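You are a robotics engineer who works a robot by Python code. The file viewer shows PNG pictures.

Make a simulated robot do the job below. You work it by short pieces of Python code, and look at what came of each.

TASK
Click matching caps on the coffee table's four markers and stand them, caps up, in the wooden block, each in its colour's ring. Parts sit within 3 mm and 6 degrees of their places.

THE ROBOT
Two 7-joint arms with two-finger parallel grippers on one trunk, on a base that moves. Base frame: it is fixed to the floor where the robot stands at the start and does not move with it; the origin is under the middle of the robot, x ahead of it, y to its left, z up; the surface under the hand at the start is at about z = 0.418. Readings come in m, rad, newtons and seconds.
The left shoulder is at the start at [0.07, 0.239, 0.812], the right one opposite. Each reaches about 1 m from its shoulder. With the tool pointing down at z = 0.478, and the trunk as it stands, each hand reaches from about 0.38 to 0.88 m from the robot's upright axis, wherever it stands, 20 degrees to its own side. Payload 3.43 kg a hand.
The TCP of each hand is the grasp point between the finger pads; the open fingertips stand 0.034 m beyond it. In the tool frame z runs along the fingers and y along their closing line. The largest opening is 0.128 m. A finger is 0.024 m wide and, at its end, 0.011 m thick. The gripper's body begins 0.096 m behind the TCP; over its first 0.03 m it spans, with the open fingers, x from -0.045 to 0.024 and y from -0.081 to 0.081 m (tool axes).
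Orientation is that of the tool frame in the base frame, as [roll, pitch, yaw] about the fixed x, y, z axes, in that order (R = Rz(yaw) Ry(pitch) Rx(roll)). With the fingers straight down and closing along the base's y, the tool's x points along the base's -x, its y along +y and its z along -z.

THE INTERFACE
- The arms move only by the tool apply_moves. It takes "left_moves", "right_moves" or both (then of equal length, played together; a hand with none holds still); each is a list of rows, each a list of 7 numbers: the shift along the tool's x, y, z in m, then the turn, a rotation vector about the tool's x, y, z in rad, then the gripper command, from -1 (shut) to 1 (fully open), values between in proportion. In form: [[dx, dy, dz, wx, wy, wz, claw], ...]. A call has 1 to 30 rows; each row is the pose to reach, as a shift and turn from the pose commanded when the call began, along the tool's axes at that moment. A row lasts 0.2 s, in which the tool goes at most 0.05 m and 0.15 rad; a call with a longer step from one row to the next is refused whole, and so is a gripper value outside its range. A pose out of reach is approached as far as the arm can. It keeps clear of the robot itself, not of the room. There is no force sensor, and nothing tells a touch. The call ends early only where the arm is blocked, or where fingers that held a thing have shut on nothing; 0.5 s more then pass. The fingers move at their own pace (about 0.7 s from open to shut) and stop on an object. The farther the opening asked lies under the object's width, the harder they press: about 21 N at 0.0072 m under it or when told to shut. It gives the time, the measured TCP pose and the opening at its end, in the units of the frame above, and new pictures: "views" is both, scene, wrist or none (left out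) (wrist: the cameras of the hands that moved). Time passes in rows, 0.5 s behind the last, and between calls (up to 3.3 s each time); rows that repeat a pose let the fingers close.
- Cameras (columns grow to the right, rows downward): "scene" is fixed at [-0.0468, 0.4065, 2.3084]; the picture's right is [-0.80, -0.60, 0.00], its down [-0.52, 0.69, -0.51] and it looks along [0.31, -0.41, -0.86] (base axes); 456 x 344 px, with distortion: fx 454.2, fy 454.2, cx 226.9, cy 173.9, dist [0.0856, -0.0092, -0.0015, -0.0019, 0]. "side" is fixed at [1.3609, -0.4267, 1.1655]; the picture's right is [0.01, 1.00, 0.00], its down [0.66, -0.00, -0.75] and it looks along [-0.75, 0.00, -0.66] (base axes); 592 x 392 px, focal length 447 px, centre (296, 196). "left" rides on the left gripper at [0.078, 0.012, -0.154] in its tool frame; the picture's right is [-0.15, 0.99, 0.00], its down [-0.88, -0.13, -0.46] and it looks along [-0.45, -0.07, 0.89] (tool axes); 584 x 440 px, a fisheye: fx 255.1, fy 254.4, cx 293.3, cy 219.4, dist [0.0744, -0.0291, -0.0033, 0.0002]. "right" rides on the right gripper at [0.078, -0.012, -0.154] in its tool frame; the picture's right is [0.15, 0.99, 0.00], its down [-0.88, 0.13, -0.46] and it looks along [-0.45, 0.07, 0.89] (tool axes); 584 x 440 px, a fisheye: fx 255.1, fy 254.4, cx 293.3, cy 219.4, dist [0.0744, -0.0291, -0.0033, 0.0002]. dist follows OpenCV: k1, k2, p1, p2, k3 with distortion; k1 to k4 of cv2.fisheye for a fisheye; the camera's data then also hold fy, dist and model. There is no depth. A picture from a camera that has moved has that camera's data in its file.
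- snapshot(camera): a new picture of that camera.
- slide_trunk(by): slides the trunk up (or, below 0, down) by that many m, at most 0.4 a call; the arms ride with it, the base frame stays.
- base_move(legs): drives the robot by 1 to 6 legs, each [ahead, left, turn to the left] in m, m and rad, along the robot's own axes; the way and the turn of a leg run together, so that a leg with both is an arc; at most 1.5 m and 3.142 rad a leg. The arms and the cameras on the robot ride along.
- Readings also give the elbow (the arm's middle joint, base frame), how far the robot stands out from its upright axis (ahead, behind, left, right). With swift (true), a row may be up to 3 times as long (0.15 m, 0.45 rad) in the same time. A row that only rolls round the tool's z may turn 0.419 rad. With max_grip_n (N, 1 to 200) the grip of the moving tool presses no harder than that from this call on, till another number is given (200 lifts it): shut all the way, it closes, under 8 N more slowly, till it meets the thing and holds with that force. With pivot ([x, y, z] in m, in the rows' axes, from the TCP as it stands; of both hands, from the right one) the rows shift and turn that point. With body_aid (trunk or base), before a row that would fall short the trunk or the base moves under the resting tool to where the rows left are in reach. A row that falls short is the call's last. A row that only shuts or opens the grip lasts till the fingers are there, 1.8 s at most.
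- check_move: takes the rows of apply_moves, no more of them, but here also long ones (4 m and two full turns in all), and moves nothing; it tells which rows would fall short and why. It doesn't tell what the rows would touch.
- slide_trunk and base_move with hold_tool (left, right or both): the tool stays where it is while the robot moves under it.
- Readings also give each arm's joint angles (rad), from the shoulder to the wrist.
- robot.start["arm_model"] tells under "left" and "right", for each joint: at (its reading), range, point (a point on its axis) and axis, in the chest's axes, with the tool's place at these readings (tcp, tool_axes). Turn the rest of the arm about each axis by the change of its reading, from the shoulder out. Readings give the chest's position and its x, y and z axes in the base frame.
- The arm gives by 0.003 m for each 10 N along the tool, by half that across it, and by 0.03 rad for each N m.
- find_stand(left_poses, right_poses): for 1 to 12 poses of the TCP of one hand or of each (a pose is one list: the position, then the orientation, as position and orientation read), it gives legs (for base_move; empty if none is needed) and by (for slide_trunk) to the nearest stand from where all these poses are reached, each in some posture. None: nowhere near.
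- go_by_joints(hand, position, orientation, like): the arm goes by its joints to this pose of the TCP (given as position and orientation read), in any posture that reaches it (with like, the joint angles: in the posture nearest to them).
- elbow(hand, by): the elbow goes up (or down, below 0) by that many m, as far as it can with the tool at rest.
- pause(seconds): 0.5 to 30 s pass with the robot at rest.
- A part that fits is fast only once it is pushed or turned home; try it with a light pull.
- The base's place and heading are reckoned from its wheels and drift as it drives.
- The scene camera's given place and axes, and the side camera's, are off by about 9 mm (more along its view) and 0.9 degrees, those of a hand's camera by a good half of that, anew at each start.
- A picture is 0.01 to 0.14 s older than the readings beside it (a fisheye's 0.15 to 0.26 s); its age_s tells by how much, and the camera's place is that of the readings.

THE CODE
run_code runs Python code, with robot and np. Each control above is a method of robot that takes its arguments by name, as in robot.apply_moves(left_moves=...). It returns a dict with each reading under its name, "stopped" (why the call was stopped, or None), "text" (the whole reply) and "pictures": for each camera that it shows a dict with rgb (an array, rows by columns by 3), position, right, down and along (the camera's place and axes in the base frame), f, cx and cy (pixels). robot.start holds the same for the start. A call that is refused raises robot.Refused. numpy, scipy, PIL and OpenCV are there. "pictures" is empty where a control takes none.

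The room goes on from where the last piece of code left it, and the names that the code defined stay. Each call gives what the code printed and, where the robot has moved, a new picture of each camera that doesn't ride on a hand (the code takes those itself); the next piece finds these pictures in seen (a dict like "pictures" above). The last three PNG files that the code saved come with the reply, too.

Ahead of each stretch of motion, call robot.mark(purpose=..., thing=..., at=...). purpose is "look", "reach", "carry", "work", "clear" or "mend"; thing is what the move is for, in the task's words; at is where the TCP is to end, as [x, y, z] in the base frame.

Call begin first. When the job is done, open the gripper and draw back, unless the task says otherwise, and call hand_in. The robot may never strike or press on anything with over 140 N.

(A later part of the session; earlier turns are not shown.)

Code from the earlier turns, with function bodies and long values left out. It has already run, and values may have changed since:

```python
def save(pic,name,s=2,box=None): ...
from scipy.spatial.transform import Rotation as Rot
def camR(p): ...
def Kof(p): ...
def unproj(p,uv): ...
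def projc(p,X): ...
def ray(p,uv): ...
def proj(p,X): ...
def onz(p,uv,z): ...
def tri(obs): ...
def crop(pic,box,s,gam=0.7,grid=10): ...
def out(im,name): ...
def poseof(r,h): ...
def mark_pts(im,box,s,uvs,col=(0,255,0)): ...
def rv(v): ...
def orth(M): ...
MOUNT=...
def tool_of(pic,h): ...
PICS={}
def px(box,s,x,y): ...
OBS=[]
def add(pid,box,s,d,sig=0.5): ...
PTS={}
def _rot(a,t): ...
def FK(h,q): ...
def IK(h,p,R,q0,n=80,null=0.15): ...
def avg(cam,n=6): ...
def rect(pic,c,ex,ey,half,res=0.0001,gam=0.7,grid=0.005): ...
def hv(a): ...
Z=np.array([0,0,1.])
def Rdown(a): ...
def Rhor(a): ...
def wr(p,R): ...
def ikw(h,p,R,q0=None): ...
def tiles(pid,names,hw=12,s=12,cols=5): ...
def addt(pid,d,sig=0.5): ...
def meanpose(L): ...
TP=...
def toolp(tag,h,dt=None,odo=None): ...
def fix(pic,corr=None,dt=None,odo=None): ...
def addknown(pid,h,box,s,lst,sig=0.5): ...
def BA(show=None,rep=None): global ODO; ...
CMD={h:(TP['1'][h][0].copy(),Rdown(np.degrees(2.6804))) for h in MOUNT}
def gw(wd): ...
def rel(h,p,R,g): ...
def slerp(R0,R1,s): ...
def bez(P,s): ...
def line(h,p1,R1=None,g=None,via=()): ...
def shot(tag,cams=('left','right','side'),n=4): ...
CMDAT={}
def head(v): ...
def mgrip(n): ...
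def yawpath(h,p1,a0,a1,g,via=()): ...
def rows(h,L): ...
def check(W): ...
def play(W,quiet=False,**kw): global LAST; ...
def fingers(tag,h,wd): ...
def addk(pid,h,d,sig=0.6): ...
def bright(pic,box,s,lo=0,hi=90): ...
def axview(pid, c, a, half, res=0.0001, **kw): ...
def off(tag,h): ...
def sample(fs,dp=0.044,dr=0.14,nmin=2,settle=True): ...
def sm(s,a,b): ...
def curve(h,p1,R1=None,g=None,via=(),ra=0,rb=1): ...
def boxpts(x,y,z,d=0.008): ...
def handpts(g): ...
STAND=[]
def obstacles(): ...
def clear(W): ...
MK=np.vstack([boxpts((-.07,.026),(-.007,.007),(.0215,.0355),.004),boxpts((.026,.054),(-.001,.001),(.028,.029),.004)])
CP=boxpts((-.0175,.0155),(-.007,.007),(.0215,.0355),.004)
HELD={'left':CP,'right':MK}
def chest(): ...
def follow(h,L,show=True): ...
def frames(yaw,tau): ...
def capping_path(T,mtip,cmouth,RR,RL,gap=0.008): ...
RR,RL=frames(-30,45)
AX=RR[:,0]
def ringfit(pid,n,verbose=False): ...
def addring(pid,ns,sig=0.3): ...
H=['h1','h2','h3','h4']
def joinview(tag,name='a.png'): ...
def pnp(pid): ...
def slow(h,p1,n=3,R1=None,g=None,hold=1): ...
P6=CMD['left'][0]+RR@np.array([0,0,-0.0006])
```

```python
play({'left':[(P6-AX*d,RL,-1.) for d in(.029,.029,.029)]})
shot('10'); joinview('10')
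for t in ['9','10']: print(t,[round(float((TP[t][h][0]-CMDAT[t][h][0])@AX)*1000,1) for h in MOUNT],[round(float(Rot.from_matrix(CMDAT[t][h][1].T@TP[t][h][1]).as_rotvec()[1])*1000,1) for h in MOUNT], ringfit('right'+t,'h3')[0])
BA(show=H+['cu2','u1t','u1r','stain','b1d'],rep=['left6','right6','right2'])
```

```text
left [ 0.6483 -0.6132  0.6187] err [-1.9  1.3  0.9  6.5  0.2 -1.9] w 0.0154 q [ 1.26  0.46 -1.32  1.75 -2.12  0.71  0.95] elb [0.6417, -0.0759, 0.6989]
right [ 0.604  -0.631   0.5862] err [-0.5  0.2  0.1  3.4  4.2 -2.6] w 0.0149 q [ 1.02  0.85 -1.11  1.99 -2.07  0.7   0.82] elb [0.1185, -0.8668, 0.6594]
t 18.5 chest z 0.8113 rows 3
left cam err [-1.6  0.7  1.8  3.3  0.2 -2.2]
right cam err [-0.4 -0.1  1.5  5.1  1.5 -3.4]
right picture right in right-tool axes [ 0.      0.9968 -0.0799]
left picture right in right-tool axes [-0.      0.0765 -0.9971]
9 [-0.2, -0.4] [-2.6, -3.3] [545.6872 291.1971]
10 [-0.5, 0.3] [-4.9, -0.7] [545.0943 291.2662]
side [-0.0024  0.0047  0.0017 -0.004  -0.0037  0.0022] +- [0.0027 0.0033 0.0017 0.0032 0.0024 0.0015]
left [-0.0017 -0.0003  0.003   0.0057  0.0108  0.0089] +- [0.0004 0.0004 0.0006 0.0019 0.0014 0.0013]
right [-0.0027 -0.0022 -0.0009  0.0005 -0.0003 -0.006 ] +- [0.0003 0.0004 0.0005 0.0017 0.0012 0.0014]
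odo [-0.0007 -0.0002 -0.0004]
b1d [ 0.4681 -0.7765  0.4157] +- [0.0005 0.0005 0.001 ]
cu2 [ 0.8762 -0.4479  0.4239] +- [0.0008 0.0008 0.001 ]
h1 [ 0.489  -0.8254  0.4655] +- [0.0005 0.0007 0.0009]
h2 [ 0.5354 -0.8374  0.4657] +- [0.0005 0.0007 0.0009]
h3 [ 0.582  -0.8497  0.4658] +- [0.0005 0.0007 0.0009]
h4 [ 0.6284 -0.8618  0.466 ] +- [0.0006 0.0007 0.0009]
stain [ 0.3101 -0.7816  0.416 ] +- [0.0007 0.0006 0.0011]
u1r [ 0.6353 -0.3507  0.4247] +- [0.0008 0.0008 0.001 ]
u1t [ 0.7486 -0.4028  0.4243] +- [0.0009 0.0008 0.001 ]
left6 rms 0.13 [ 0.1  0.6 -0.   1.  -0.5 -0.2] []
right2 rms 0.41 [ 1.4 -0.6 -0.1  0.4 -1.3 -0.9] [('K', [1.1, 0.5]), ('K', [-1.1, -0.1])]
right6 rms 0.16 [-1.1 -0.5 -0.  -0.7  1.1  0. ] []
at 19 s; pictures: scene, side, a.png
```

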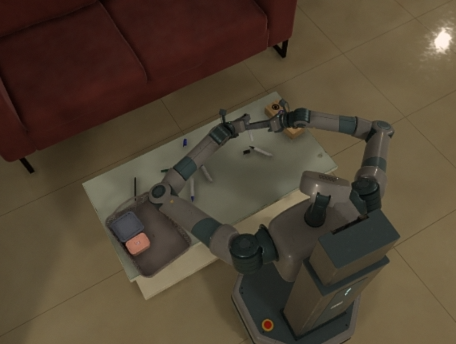

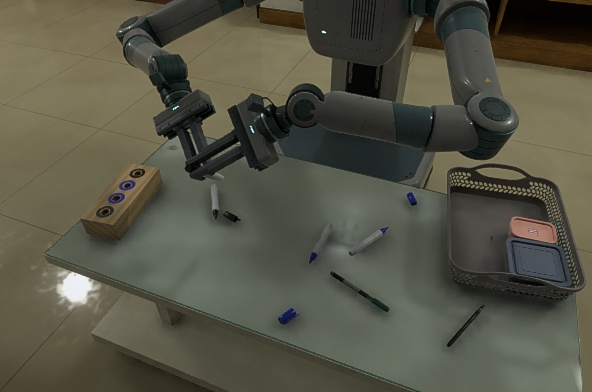

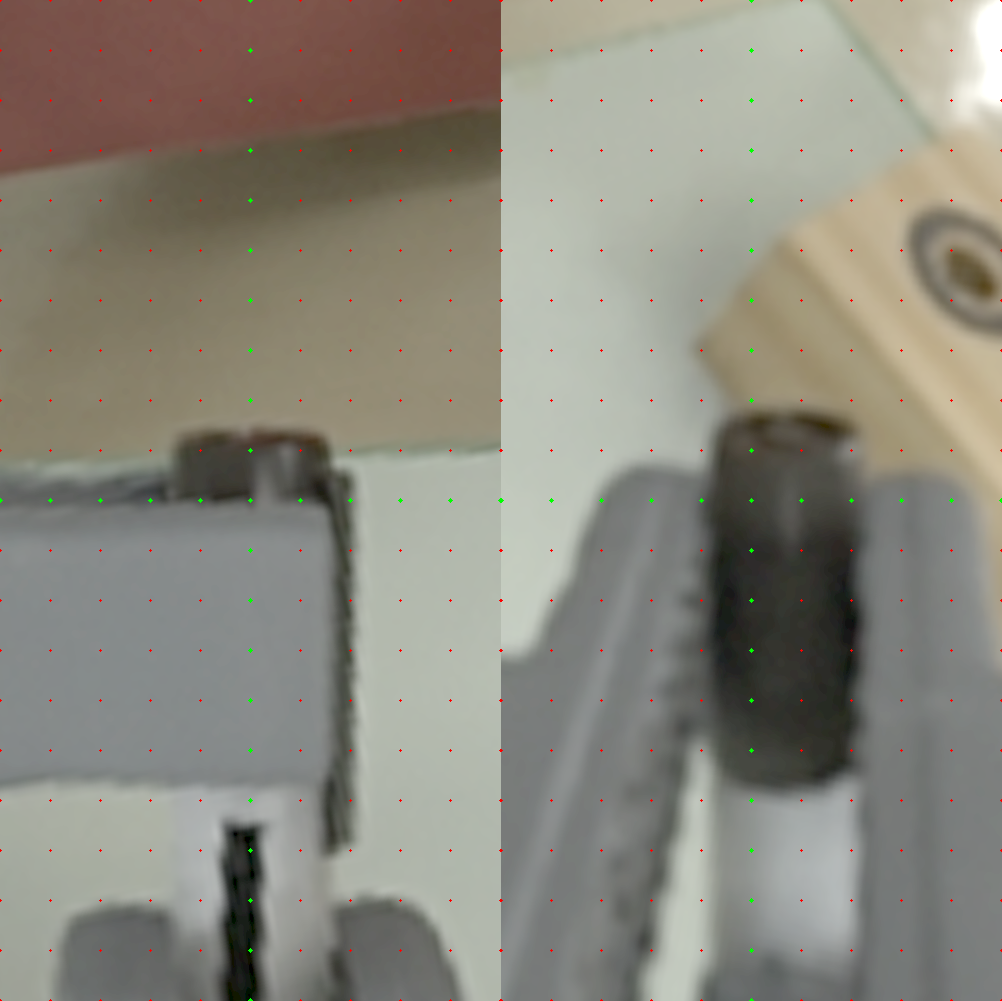

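```python
ZT=0.416
def release_left():
    p,R=CMD['left']; p1=p-R[:,2]*0.045+AX*0.01
    robot.mark(purpose='clear',thing='cap on the marker',at=p1.tolist())
    g=gw(.05); play({'left':[(p-AX*.001,R,g),(p-AX*.001,R,g),(p+(p1-p)*.25,R,g),(p+(p1-p)*.75,R,g),(p1,R,g)]})
    HELD['left']=None
release_left(); shot('11'); joinview('11')
MKC=boxpts((-.07,.06),(-.007,.007),(.0205,.0345),.004); HELD['right']=MKC
MZ=0.027
def tohole(n,rear,hd=35,gap=0.007):
    R=Rhor(hd); p=PTS[n]+Z*gap-R@rear-np.array([-0.001,0.001,0.0005])
    p0,R0=CMD['right']
    return p,sample({'right':curve('right',p,R,via=[p0+np.array([0,-.08,.0]),p+Z*.05],ra=0,rb=.9)})
p,W=tohole('h4',np.array([-.07,0,MZ]))
clear(W); W2={'right':W['right']+[(p-Z*d,Rhor(35),-1.) for d in(.025,.05)]}; check(W2); follow('right',W2['right']); print(len(W['right']))
```

```text
left [ 0.6518 -0.5789  0.6493] err [-0.9  0.3  1.9  7.6  0.7 -2.2] w 0.0505 q [ 1.31  0.55 -1.32  1.84 -2.06  0.73  0.96] elb [0.6462, -0.0395, 0.7208]
right [ 0.6046 -0.6314  0.5868] err [ 0.1 -0.2  0.7  4.   3.9  3.1] w 0.0149 q [ 1.02  0.85 -1.11  1.99 -2.06  0.7   0.82] elb [0.117, -0.8636, 0.6645]
t 20.3 chest z 0.8109 rows 5
left cam err [-2.   1.4  1.5  4.4 -0.1 -1.6]
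right cam err [-0.2  0.8  1.1  4.   2.9 -0.5]
right picture right in right-tool axes [ 0.      0.9968 -0.0803]
left picture right in right-tool axes [ 0.      0.0621 -0.9981]
right-table [100  98  96  94  92  90  86  71  57  56]
right-block [121 108 103  84  60  44  36  22   8   7]
hands [ 39  66  95 119 143 167 194 224 233 233]
every row is in reach
right [ 0.78  0.59 -0.49  0.71 -0.75  1.25 -1.75] 0.0 elbow [ 0.163  -0.8016  0.5726] min|j6| 0.42
10
at 20 s; pictures: scene, side, a.png
```

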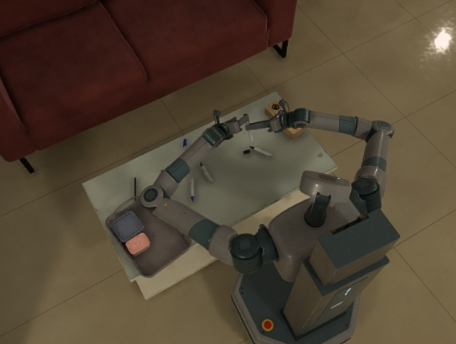

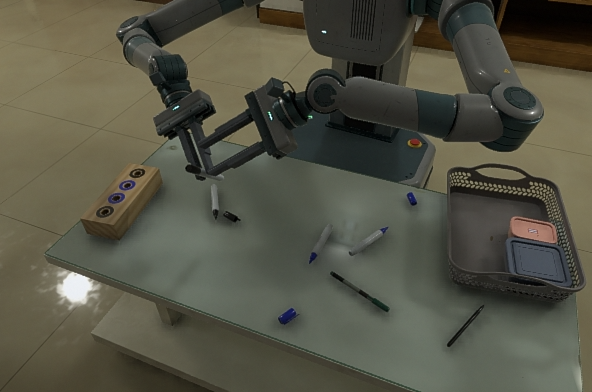

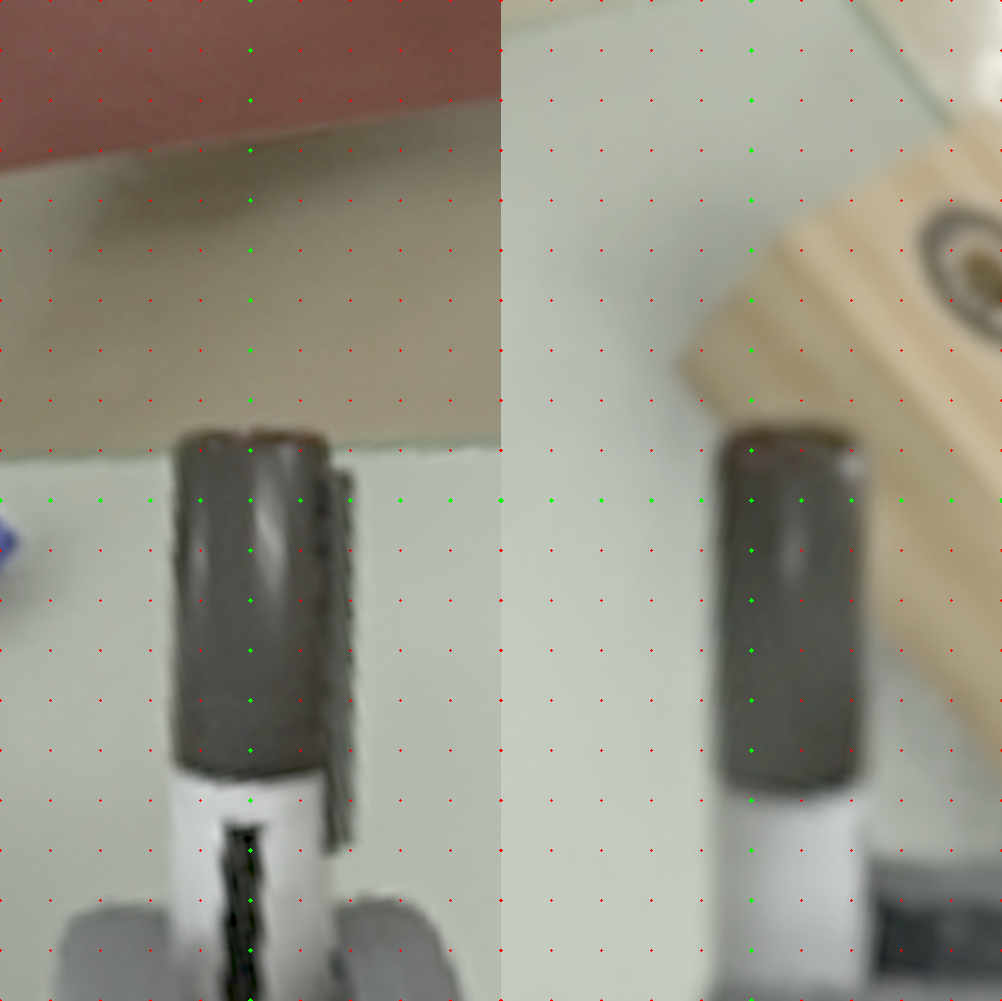

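```python
MZ=0.026
p,W=tohole('h4',np.array([-.07,0,MZ]),gap=0.009)
W['right']+=[(p-Z*.002,Rhor(35),-1.)]
robot.mark(purpose='carry',thing='first black marker to the far black ring of the block',at=(p-Z*.045).tolist())
play(W); shot('12')
def holeview(tag,n,name='a.png'):
    T=[]
    for h in('right','left','side'):
        im,e=axview(h+tag,PTS[n]+Z*.04,Z,(0.025,0.065),0.000125,gam=0.7); T.append(im); print(h,'picture right',e)
    out(np.hstack(T),name)
holeview('12','h4'); save(PICS['right12'],'b.png',2)
```

```text
left [ 0.6531 -0.579   0.6484] err [ 0.4  0.2  1.   7.6  0.6 -4.2] w 0.0505 q [ 1.31  0.55 -1.32  1.84 -2.06  0.73  0.96] elb [0.647, -0.0409, 0.7218]
right [ 0.6101 -0.8778  0.5435] err [ 2.  -0.   1.   3.5  1.5 -0.3] w 0.0149 q [ 0.75  0.64 -0.43  0.91 -0.82  1.18 -1.59] elb [0.1446, -0.8166, 0.574]
t 22.8 chest z 0.8107 rows 11
left cam err [-0.9  0.9  1.1  4.8  0.8 -2.9]
right cam err [0.5 0.3 0.3 6.9 0.4 2. ]
right picture right [ 0.5166 -0.8562  0.    ]
left picture right [-0.9908  0.1354  0.    ]
side picture right [-0.5077  0.8615  0.    ]
at 23 s; pictures: scene, side, a.png, b.png
```

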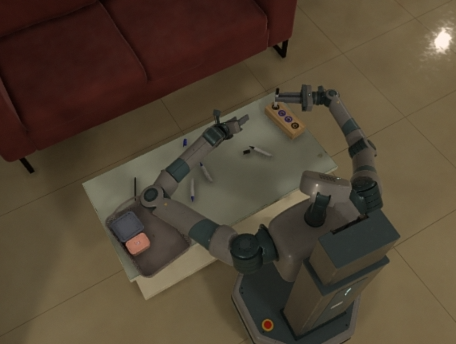

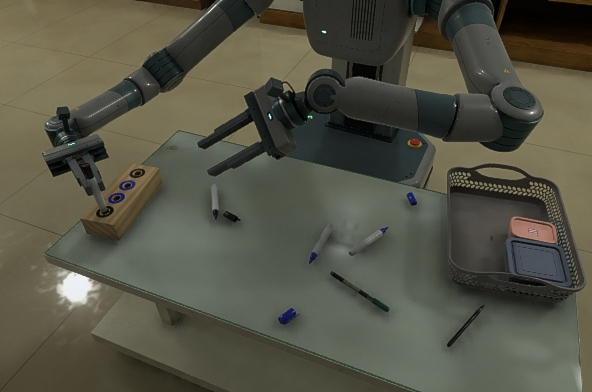

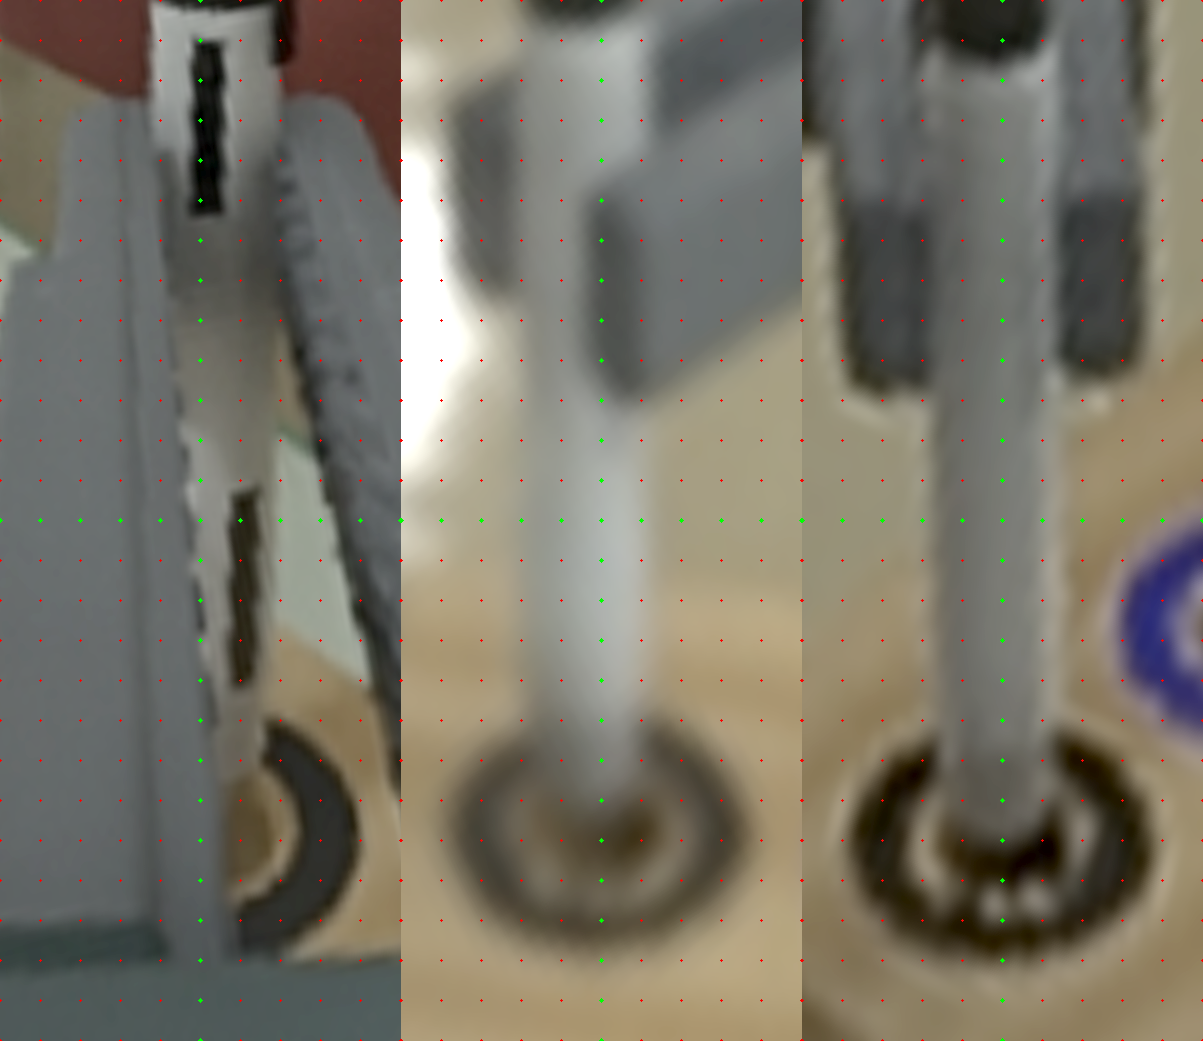

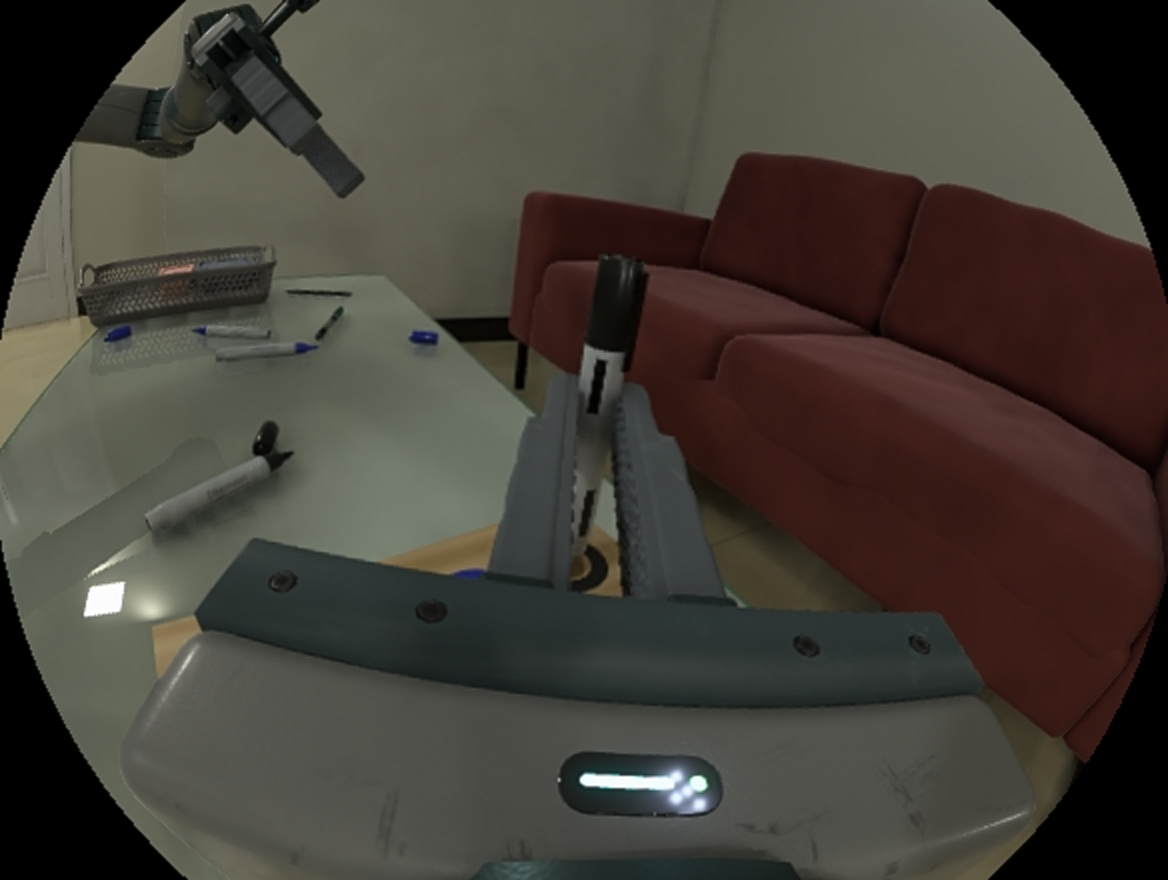

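```python
def insert_rows(dxy,depths,tilt=(0,0,0),rear=None):
    p,R=CMD['right']; rear=np.array([-.07,0,MZ]) if rear is None else rear
    e=p+R@rear+np.r_[dxy,0]; R1=rv(tilt)@R
    return [(e-Z*d-R1@rear,R1,-1.) for d in depths]
L=insert_rows((-0.001,0.0),(.002,.006,.011,.017,.024,.031,.037,.041,.042),tilt=-0.007*hv(31))
play({'right':L}); shot('13'); holeview('13','h4')
for n in H[:3]: ringfit('left12',n,True); ringfit('left13',n,True)
```

```text
left [ 0.6531 -0.579   0.6484] err [ 0.4  0.2  1.   7.6  0.6 -4.2] w 0.0505 q [ 1.31  0.55 -1.32  1.84 -2.06  0.73  0.96] elb [0.647, -0.0409, 0.7218]
right [ 0.6071 -0.8768  0.5011] err [0.3 0.5 0.6 5.  2.1 2.5] w 0.0149 q [ 0.75  0.59 -0.42  0.78 -0.81  1.23 -1.7 ] elb [0.1519, -0.8048, 0.5645]
t 25.0 chest z 0.8107 rows 9
left cam err [-0.9  0.9  1.1  4.8  0.7 -2.9]
right cam err [-1.4  0.8  1.2  5.8  0.3  1. ]
right picture right [ 0.5034 -0.8641  0.    ]
left picture right [-0.9908  0.1354  0.    ]
side picture right [-0.5077  0.8615  0.    ]
left12 h1 r 0.0189 d [-0.2 -3.   0. ] n 74 rms 0.19
left13 h1 r 0.0189 d [-0.5 -3.   0. ] n 74 rms 0.17
left12 h2 r 0.0189 d [ 0.1 -2.7  0. ] n 69 rms 0.21
left13 h2 r 0.0189 d [-0.2 -2.7  0. ] n 70 rms 0.18
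left12 h3 r 0.0189 d [ 0.1 -2.8  0. ] n 78 rms 0.22
left13 h3 r 0.0188 d [-0.2 -2.6  0. ] n 64 rms 0.20
at 25 s; pictures: scene, side, a.png
```

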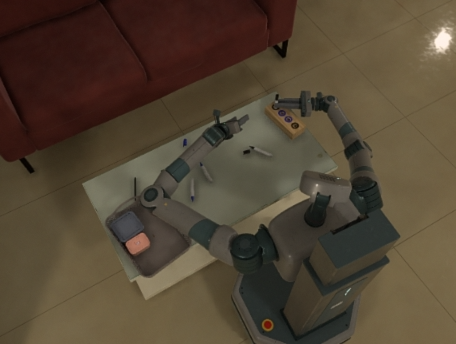

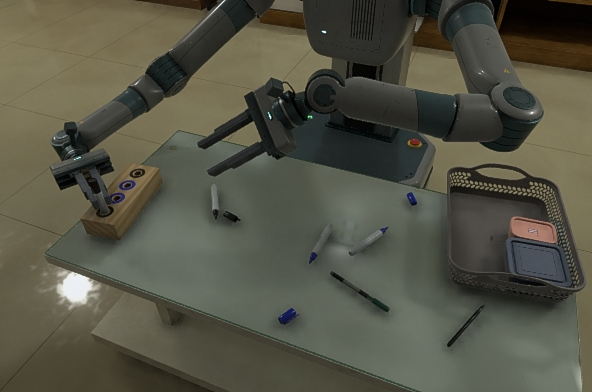

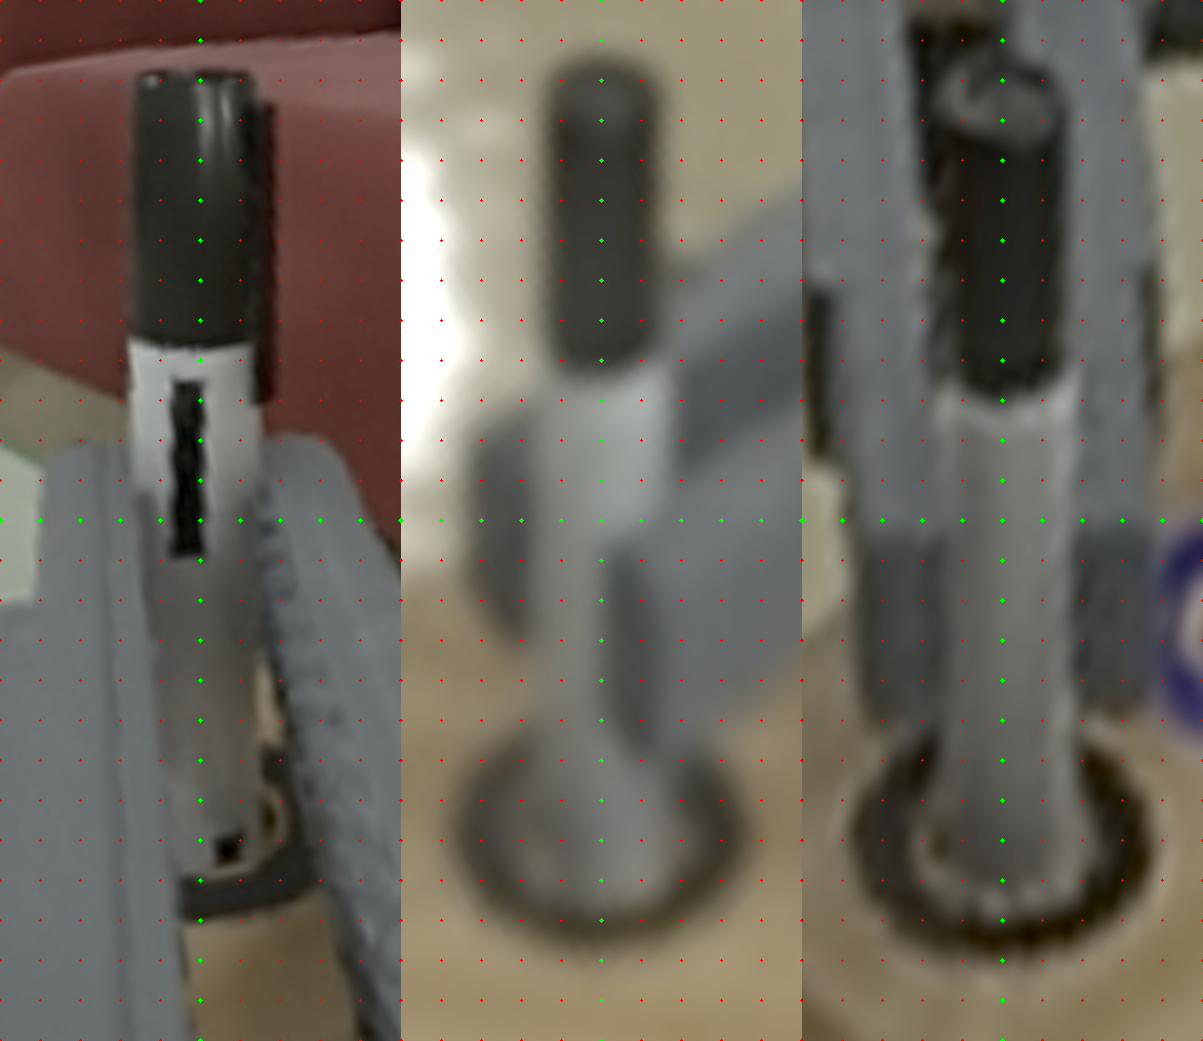

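```python
L=insert_rows((0.0007,-0.0008),(.003,.0055,.007,.007))
play({'right':L}); shot('14'); holeview('14','h4')
for n in H[:3]: ringfit('left14',n,True)
```

```text
left [ 0.653  -0.5787  0.6487] err [ 0.3  0.5  1.3  7.6  0.6 -4.2] w 0.0505 q [ 1.31  0.55 -1.32  1.84 -2.06  0.73  0.96] elb [0.647, -0.0409, 0.7218]
right [ 0.6071 -0.8775  0.4959] err [-0.4  0.6  2.4  8.  -1.8  0.7] w 0.0149 q [ 0.76  0.58 -0.42  0.75 -0.81  1.25 -1.72] elb [0.158, -0.7991, 0.5654]
t 25.8 chest z 0.8108 rows 4
left cam err [-1.1  1.1  1.5  4.4  0.4 -2.8]
right cam err [-1.3  0.2  4.1 10.5 -2.5  1.8]
right picture right [ 0.5089 -0.8608  0.    ]
left picture right [-0.9909  0.1349  0.    ]
side picture right [-0.5077  0.8615  0.    ]
left14 h1 r 0.0189 d [-0.6 -3.   0. ] n 74 rms 0.18
left14 h2 r 0.0189 d [-0.4 -2.8  0. ] n 70 rms 0.21
left14 h3 r 0.0188 d [-0.3 -2.7  0. ] n 62 rms 0.17
at 26 s; pictures: scene, side, a.png
```

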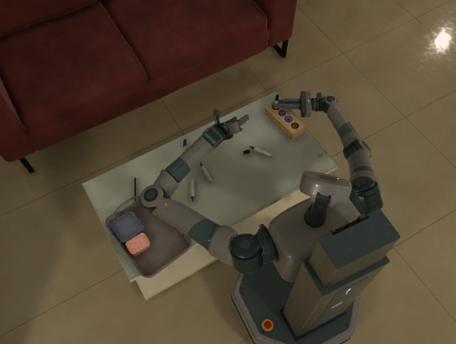

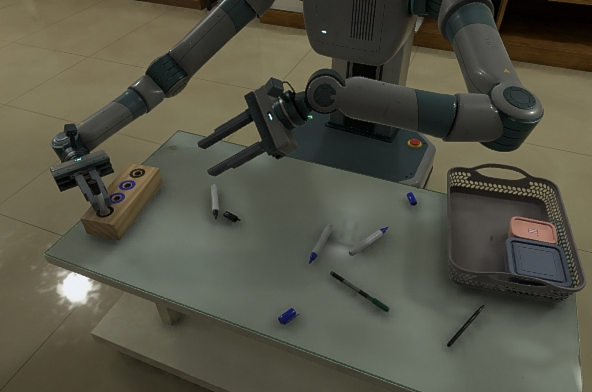

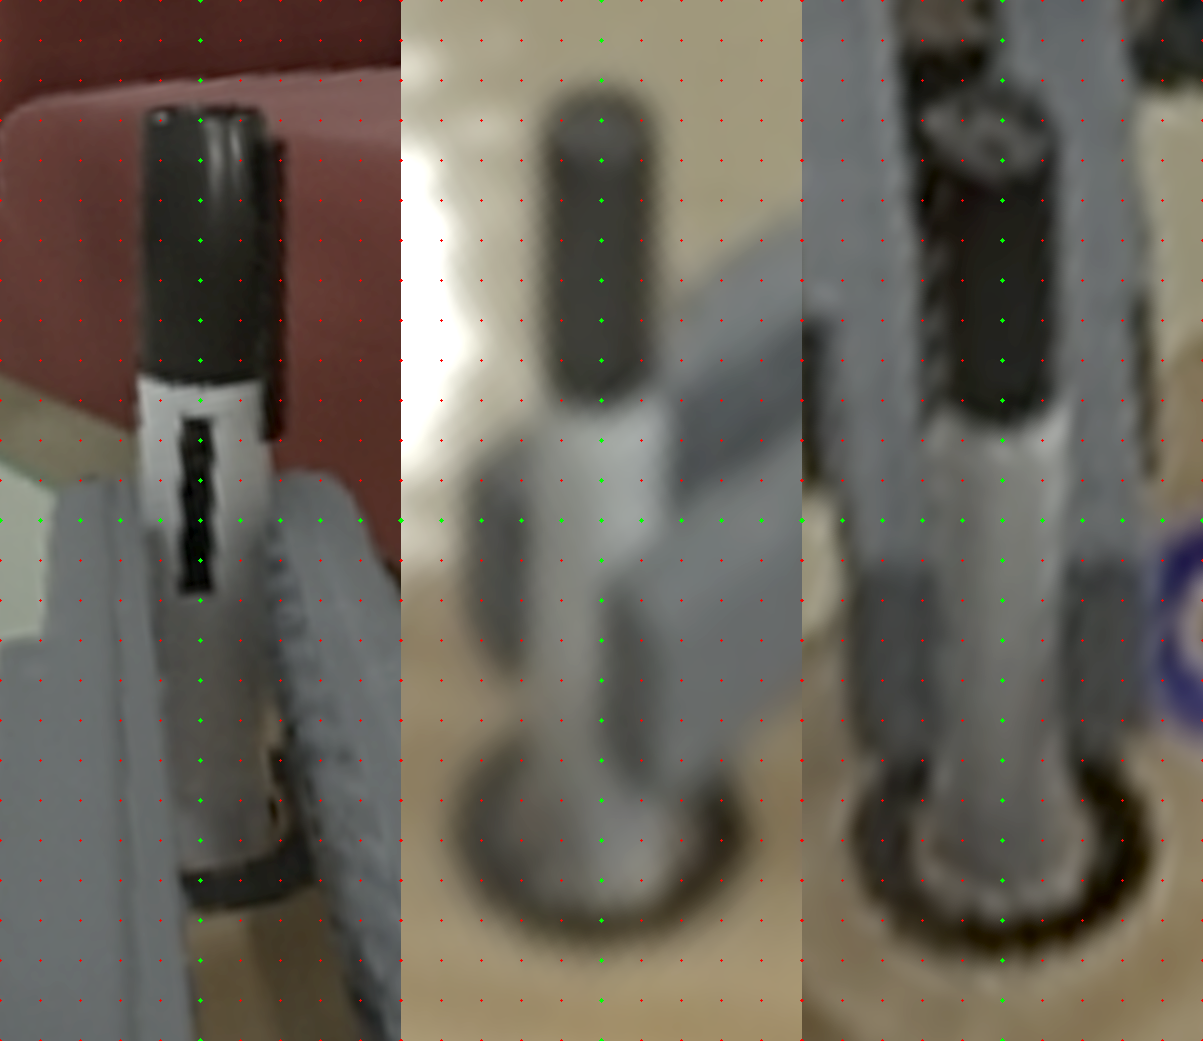

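```python
def release_right(n):
    p,R=CMD['right']; g=gw(.034); b=-R[:,2]; p1=p+b*0.05+Z*.05
    robot.mark(purpose='clear',thing='marker standing in the block',at=p1.tolist())
    play({'right':[(p+Z*.0005,R,g),(p+Z*.001,R,g),(p+b*.008+Z*.004,R,g),(p+b*.028+Z*.018,R,g),(p1,R,g)]})
    HELD['right']=None; STAND.append(n)
release_right('h4'); shot('15'); holeview('15','h4')
T=[axview(p,PTS[n],hv(h_),(0.02,0.03),0.0001) for p,n,h_ in(('left0','cu1',10),('left1','cu1',10),('side1','cu1',10),('left2','cu2',-49),('left6','cu2',-49),('right6','cu2',-49))]
out(np.vstack([np.hstack([t[0] for t in T[:3]]),np.hstack([t[0] for t in T[3:]])]),'b.png')
g,a=mgrip('u1'); pr=np.r_[g[:2],0.51]; pl=np.r_[PTS['cu1'][:2],0.51]
W=sample({'right':curve('right',pr,Rdown(a),gw(.045),via=[CMD['right'][0]+np.array([-.03,0,.14]),pr+np.array([-.03,-.05,.16])],ra=.08,rb=.92),
          'left':curve('left',pl,Rdown(10),gw(.045),via=[CMD['left'][0]+np.array([0,.2,.03]),pl+Z*.16],ra=0,rb=.9)})
clear(W); check(W); follow('left',W['left']); follow('right',W['right']); print(len(W['left']))
```

```text
left [ 0.6533 -0.5789  0.6483] err [ 0.6  0.3  0.9  8.1  1.5 -4.2] w 0.0505 q [ 1.31  0.55 -1.32  1.84 -2.06  0.73  0.96] elb [0.647, -0.0409, 0.7218]
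right [ 0.5669 -0.9065  0.5433] err [ 0.3  0.3 -0.2  3.8  7.9  1.7] w 0.0336 q [ 0.71  0.71 -0.4   0.92 -0.78  1.24 -1.6 ] elb [0.1112, -0.826, 0.5796]
t 27.8 chest z 0.8107 rows 5
left cam err [-0.8  1.   1.   5.   0.9 -2.6]
right cam err [-2.2  0.   1.2  6.8  4.8  0. ]
right picture right [ 0.5238 -0.8518  0.    ]
left picture right [-0.9907  0.1359  0.    ]
side picture right [-0.5077  0.8615  0.    ]
left-basket [308 298 280 265 251 240 232 227 219 199 179 159 139 118  96  72  50  39  34  34]
right-h4 [ 38  28  26  34  52  75  98 124 151 179 207 233 260 289 319 349 376 395 400 400]
every row is in reach
left [ 1.41  1.12 -1.61  2.43 -1.76  1.51  1.96] 0.0 elbow [0.5858 0.1897 0.774 ] min|j6| 0.74
right [ 1.48 -0.13 -1.61  1.07 -1.64  1.5   1.17] 0.0 elbow [ 0.4305 -0.5836  0.7718] min|j6| 0.58
20
at 28 s; pictures: scene, side, a.png, b.png
```

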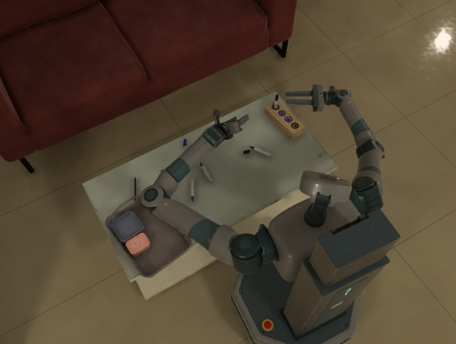

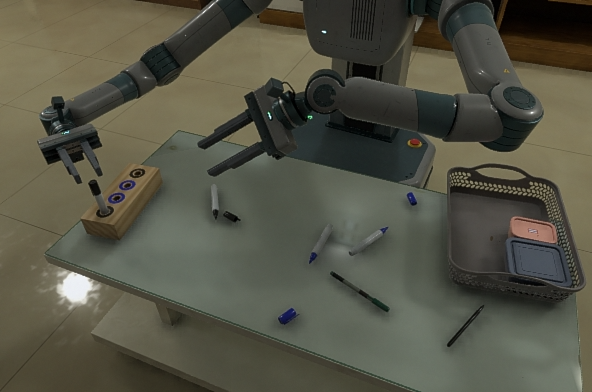

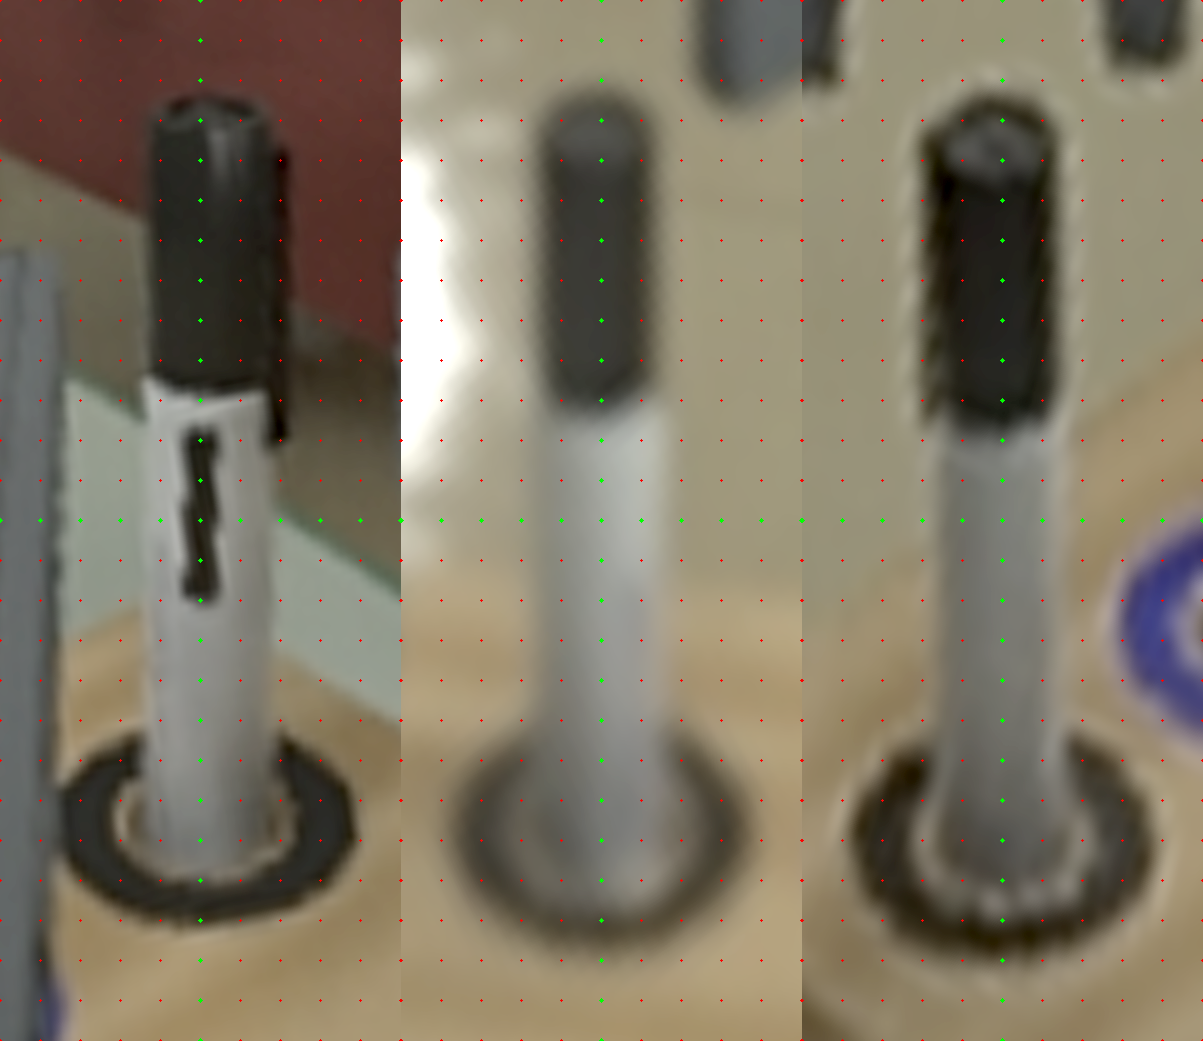

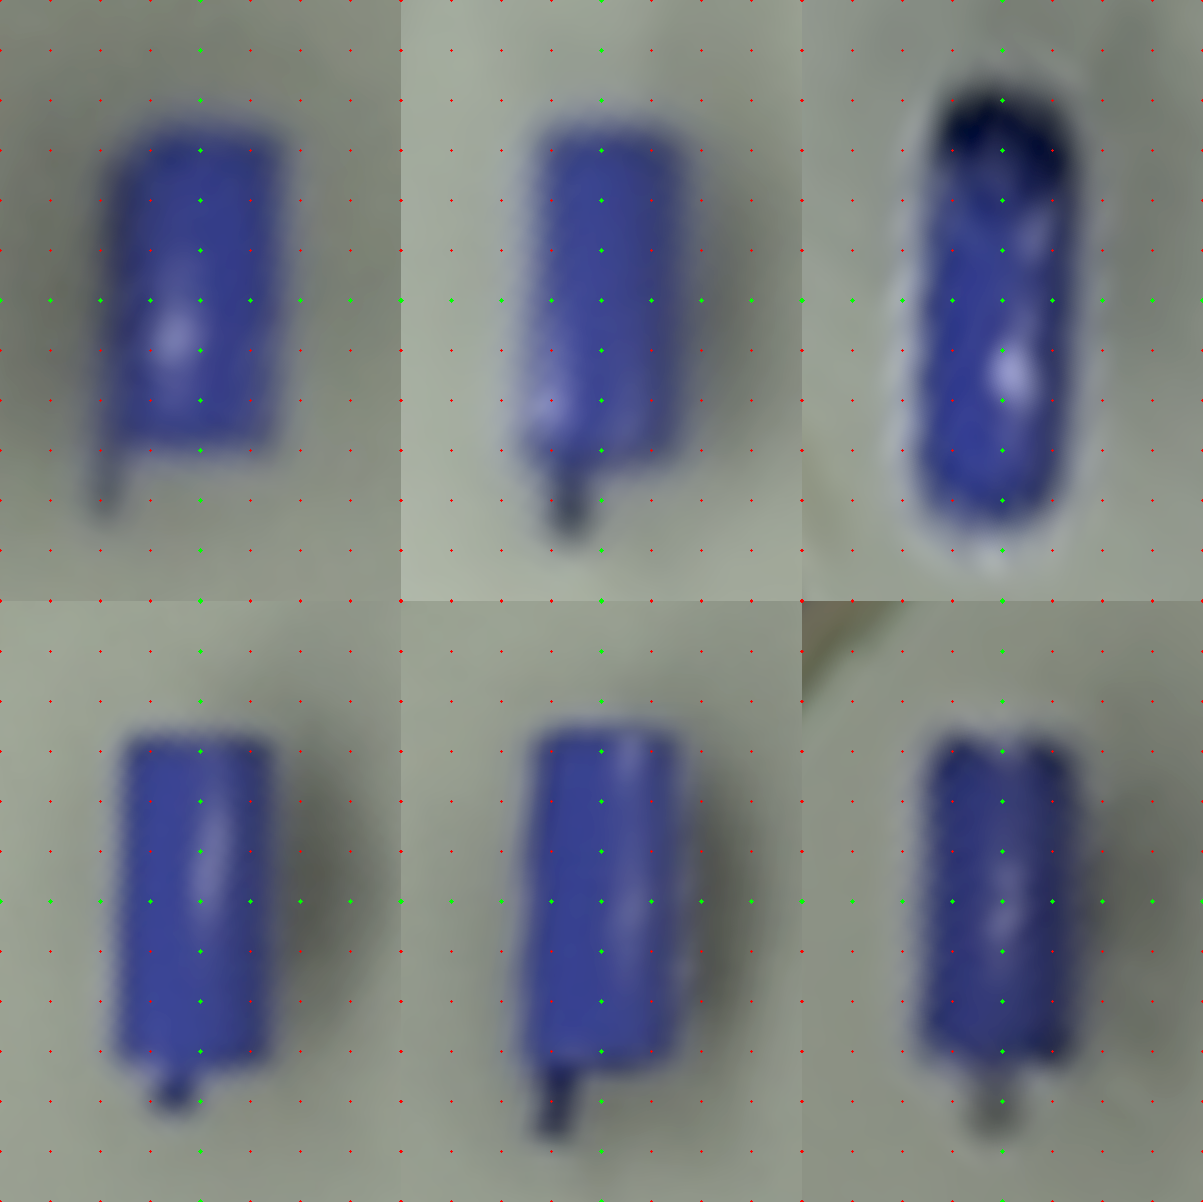

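```python
OFF=np.array([-0.0007,0.0008,0.0009])
g,a=mgrip('u1'); pr=np.r_[g[:2],0.485]-OFF; pl=np.r_[PTS['cu1'][:2],0.485]+hv(7.5)*.001+hv(97.5)*.0005-OFF
W=sample({'right':curve('right',pr,Rdown(a),gw(.04),via=[CMD['right'][0]+np.array([-.07,0,.16]),pr+np.array([0,0,.17])],ra=.08,rb=.9),
          'left':curve('left',pl,Rdown(7.5),gw(.04),via=[CMD['left'][0]+np.array([0,.22,.03]),pl+Z*.17],ra=0,rb=.88)})
for h in W: p,R,g_=W[h][-1]; W[h][-1]=(p-Z*.003,R,g_); W[h].append((p-Z*.004,R,g_))
clear(W)
if check(W):
    robot.mark(purpose='reach',thing='first blue marker (right hand) and its blue cap (left hand)',at=[float(pr[0]),float(pr[1]),0.453])
    play(W); shot('16')
def graspview(tag,m,c,ch,name='a.png'):
    T=[]
    if m:
        g,a=mgrip(m); g[2]=0.4245; T.append(axview('right'+tag,g,hv(a),(0.025,0.075),0.000125)[0])
    if c:
        T.append(axview('left'+tag,PTS[c],hv(ch),(0.025,0.075),0.000125)[0])
    out(np.hstack(T),name)
graspview('16','u1','cu1',7.5)
```

```text
left-table [193 197 198 198 197 194 191 188 184 179 174 168 160 149 135 115  89  52  35  31  30]
left-basket [308 296 277 261 246 234 225 219 214 194 175 155 134 112  89  66  48  37  36  36  36]
right-table [ 97 123 148 172 193 194 193 190 186 181 176 169 161 150 136 116  89  52  35  31  30]
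right-h4 [ 38  35  35  44  62  86 110 136 163 190 215 241 268 298 328 358 383 397 398 398 398]
every row is in reach
left [ 0.5474 -0.1428  0.4831] err [-0.5  2.4  3.   0.5  1.1  2.1] w 0.0395 q [ 1.27  1.12 -1.53  2.42 -1.84  1.52  1.9 ] elb [0.5789, 0.1928, 0.7485]
right [ 0.6999 -0.3794  0.482 ] err [-0.4  1.7  1.9  3.6  1.6 -1.9] w 0.0396 q [ 1.32 -0.14 -1.4   1.05 -1.89  1.62  1.14] elb [0.4242, -0.5717, 0.7131]
t 33.0 chest z 0.8109 rows 21
left cam err [-3.5  1.7  0.8  0.6 -0.1  2.9]
right cam err [-0.6  0.8  2.2  2.7 -2.1 -1.4]
at 33 s; pictures: scene, side, a.png
```

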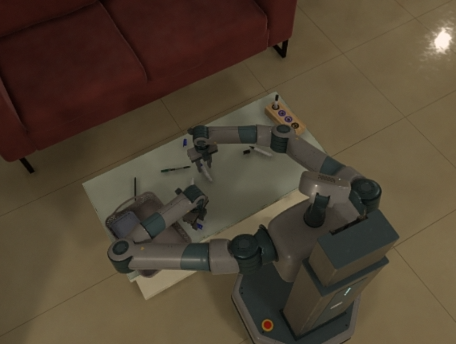

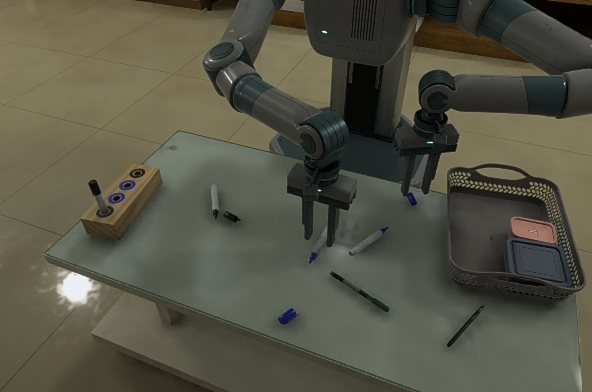

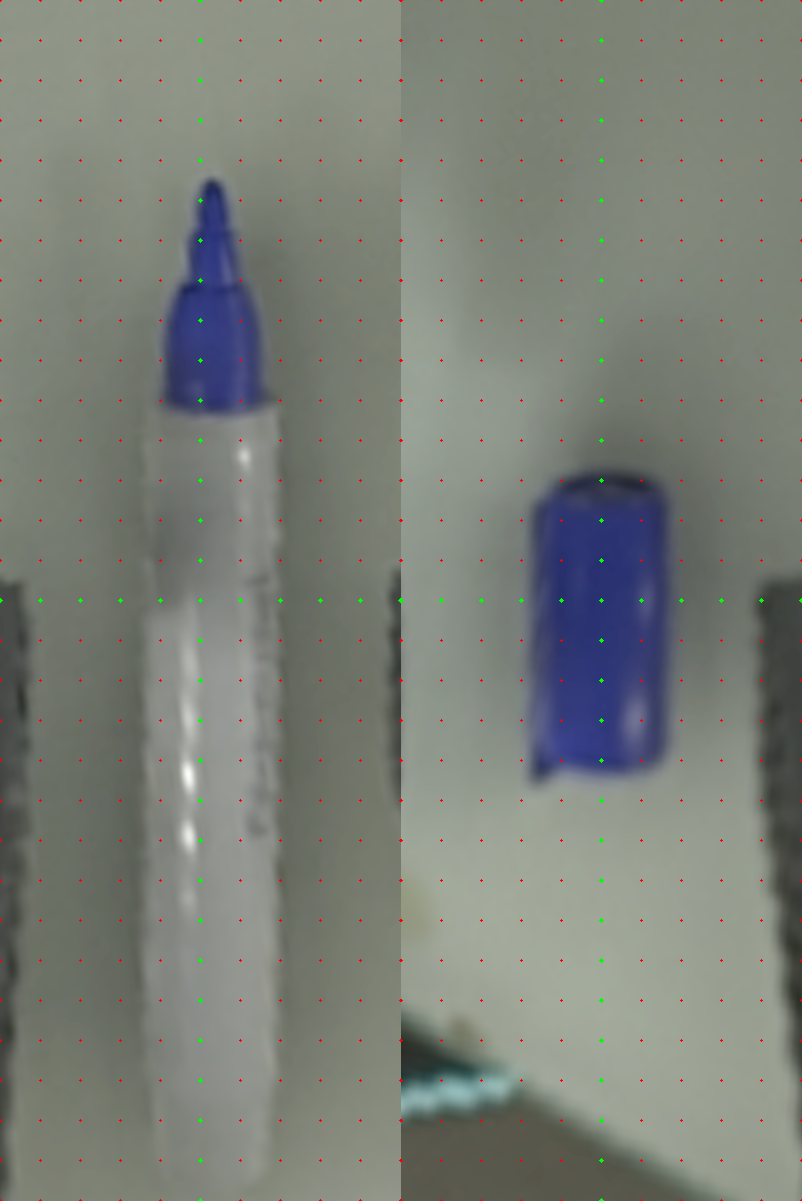

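```python
ZG=0.4522
tr=g+hv(a-90)*.0015-hv(a)*.0012-off('16','right'); tr[2]=ZG
tl=PTS['cu1']-hv(7.5)*.002-off('16','left'); tl[2]=ZG
print(tr-CMD['right'][0],tl-CMD['left'][0])
play({'right':slow('right',tr,3,g=gw(.034),hold=0),'left':slow('left',tl,3,g=gw(.034),hold=0)})
play({h:[(CMD[h][0],CMD[h][1],-1.)] for h in MOUNT}); shot('17')
out(np.hstack([crop(PICS['left17'],(235,120,355,300),6),crop(PICS['right17'],(235,120,355,300),6)]),'a.png')
HELD={'left':CP,'right':MK}
# relative pose that proved aligned with the first pair
PR5=CMDAT['6']['right'][0]; PL5=P6+AX*0.004
def joinpath(shift,lvia=None,rvia=None,hands=('left','right')):
    pr=PR5+shift; pl=PL5+shift; fs={}
    if 'right' in hands: fs['right']=curve('right',pr,RR,via=rvia or [CMD['right'][0]+Z*.12,pr-AX*.02,pr-AX*.005],ra=.03,rb=.85)
    if 'left' in hands: fs['left']=curve('left',pl+AX*.003,RL,via=lvia or [CMD['left'][0]+Z*.2,pl+AX*.07],ra=.08,rb=.9)
    W=sample(fs)
    for h in W:
        p,R,g_=W[h][-1]; d=AX*(h=='left'); W[h][-1]=(p-d*.002,R,g_); W[h].append((p-d*.003,R,g_))
    return W
SH=np.array([0.0,0.03,0]); W=joinpath(SH); clear(W); check(W); follow('left',W['left']); follow('right',W['right']); print(len(W['left']))
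```

```text
[-0.0019 -0.0013 -0.0279] [-0.0016 -0.0022 -0.0279]
left [ 0.5442 -0.1453  0.4549] err [-2.1  2.1  2.7  0.2  3.1  2.1] w 0.0346 q [ 1.21  1.11 -1.55  2.39 -1.91  1.48  1.9 ] elb [0.5763, 0.1878, 0.7365]
right [ 0.6989 -0.3829  0.4537] err [ 0.6 -0.5  1.5  3.5  3.9  0.1] w 0.0337 q [ 1.29 -0.14 -1.42  1.03 -1.91  1.58  1.12] elb [0.4152, -0.5733, 0.6966]
t 34.1 chest z 0.811 rows 3
left [ 0.5441 -0.1456  0.4548] err [-2.2  1.8  2.6 -0.2  6.   3.1] w 0.0173 q [ 1.21  1.1  -1.55  2.39 -1.91  1.48  1.89] elb [0.5788, 0.1911, 0.7349]
right [ 0.6998 -0.3819  0.4534] err [1.5 0.5 1.2 3.5 3.9 0.1] w 0.0148 q [ 1.29 -0.14 -1.42  1.03 -1.91  1.58  1.12] elb [0.4154, -0.5715, 0.7]
t 34.7 chest z 0.8109 rows 1
left cam err [-1.4  2.1  2.3 -0.5  3.1  1.7]
right cam err [-1.2  0.9  1.5  3.5  3.9 -2.2]
left-table [ 22  61  93 118 139 155 168 179 188 195 202 207 209 204 193 191 190]
left-basket [ 51  64  92 126 165 205 225 241 259 278 296 311 325 327 325 323 322]
right-table [17 44 62 73 79 83 86 88 89 90 91 93 95 97 99 99 99]
hands [146 137 120 101  88  86  93  87  85  80  65  56  37  21  10   7   6]
every row is in reach
left [ 1.33  0.5  -1.36  1.74 -2.02  0.68  0.91] 0.0 elbow [ 0.6505 -0.0566  0.7222] min|j6| 0.67
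right [ 1.11  0.84 -1.27  2.02 -2.19  0.64  1.  ] 0.0 elbow [ 0.1339 -0.868   0.686 ] min|j6| 0.63
17
at 35 s; pictures: scene, side, a.png
```

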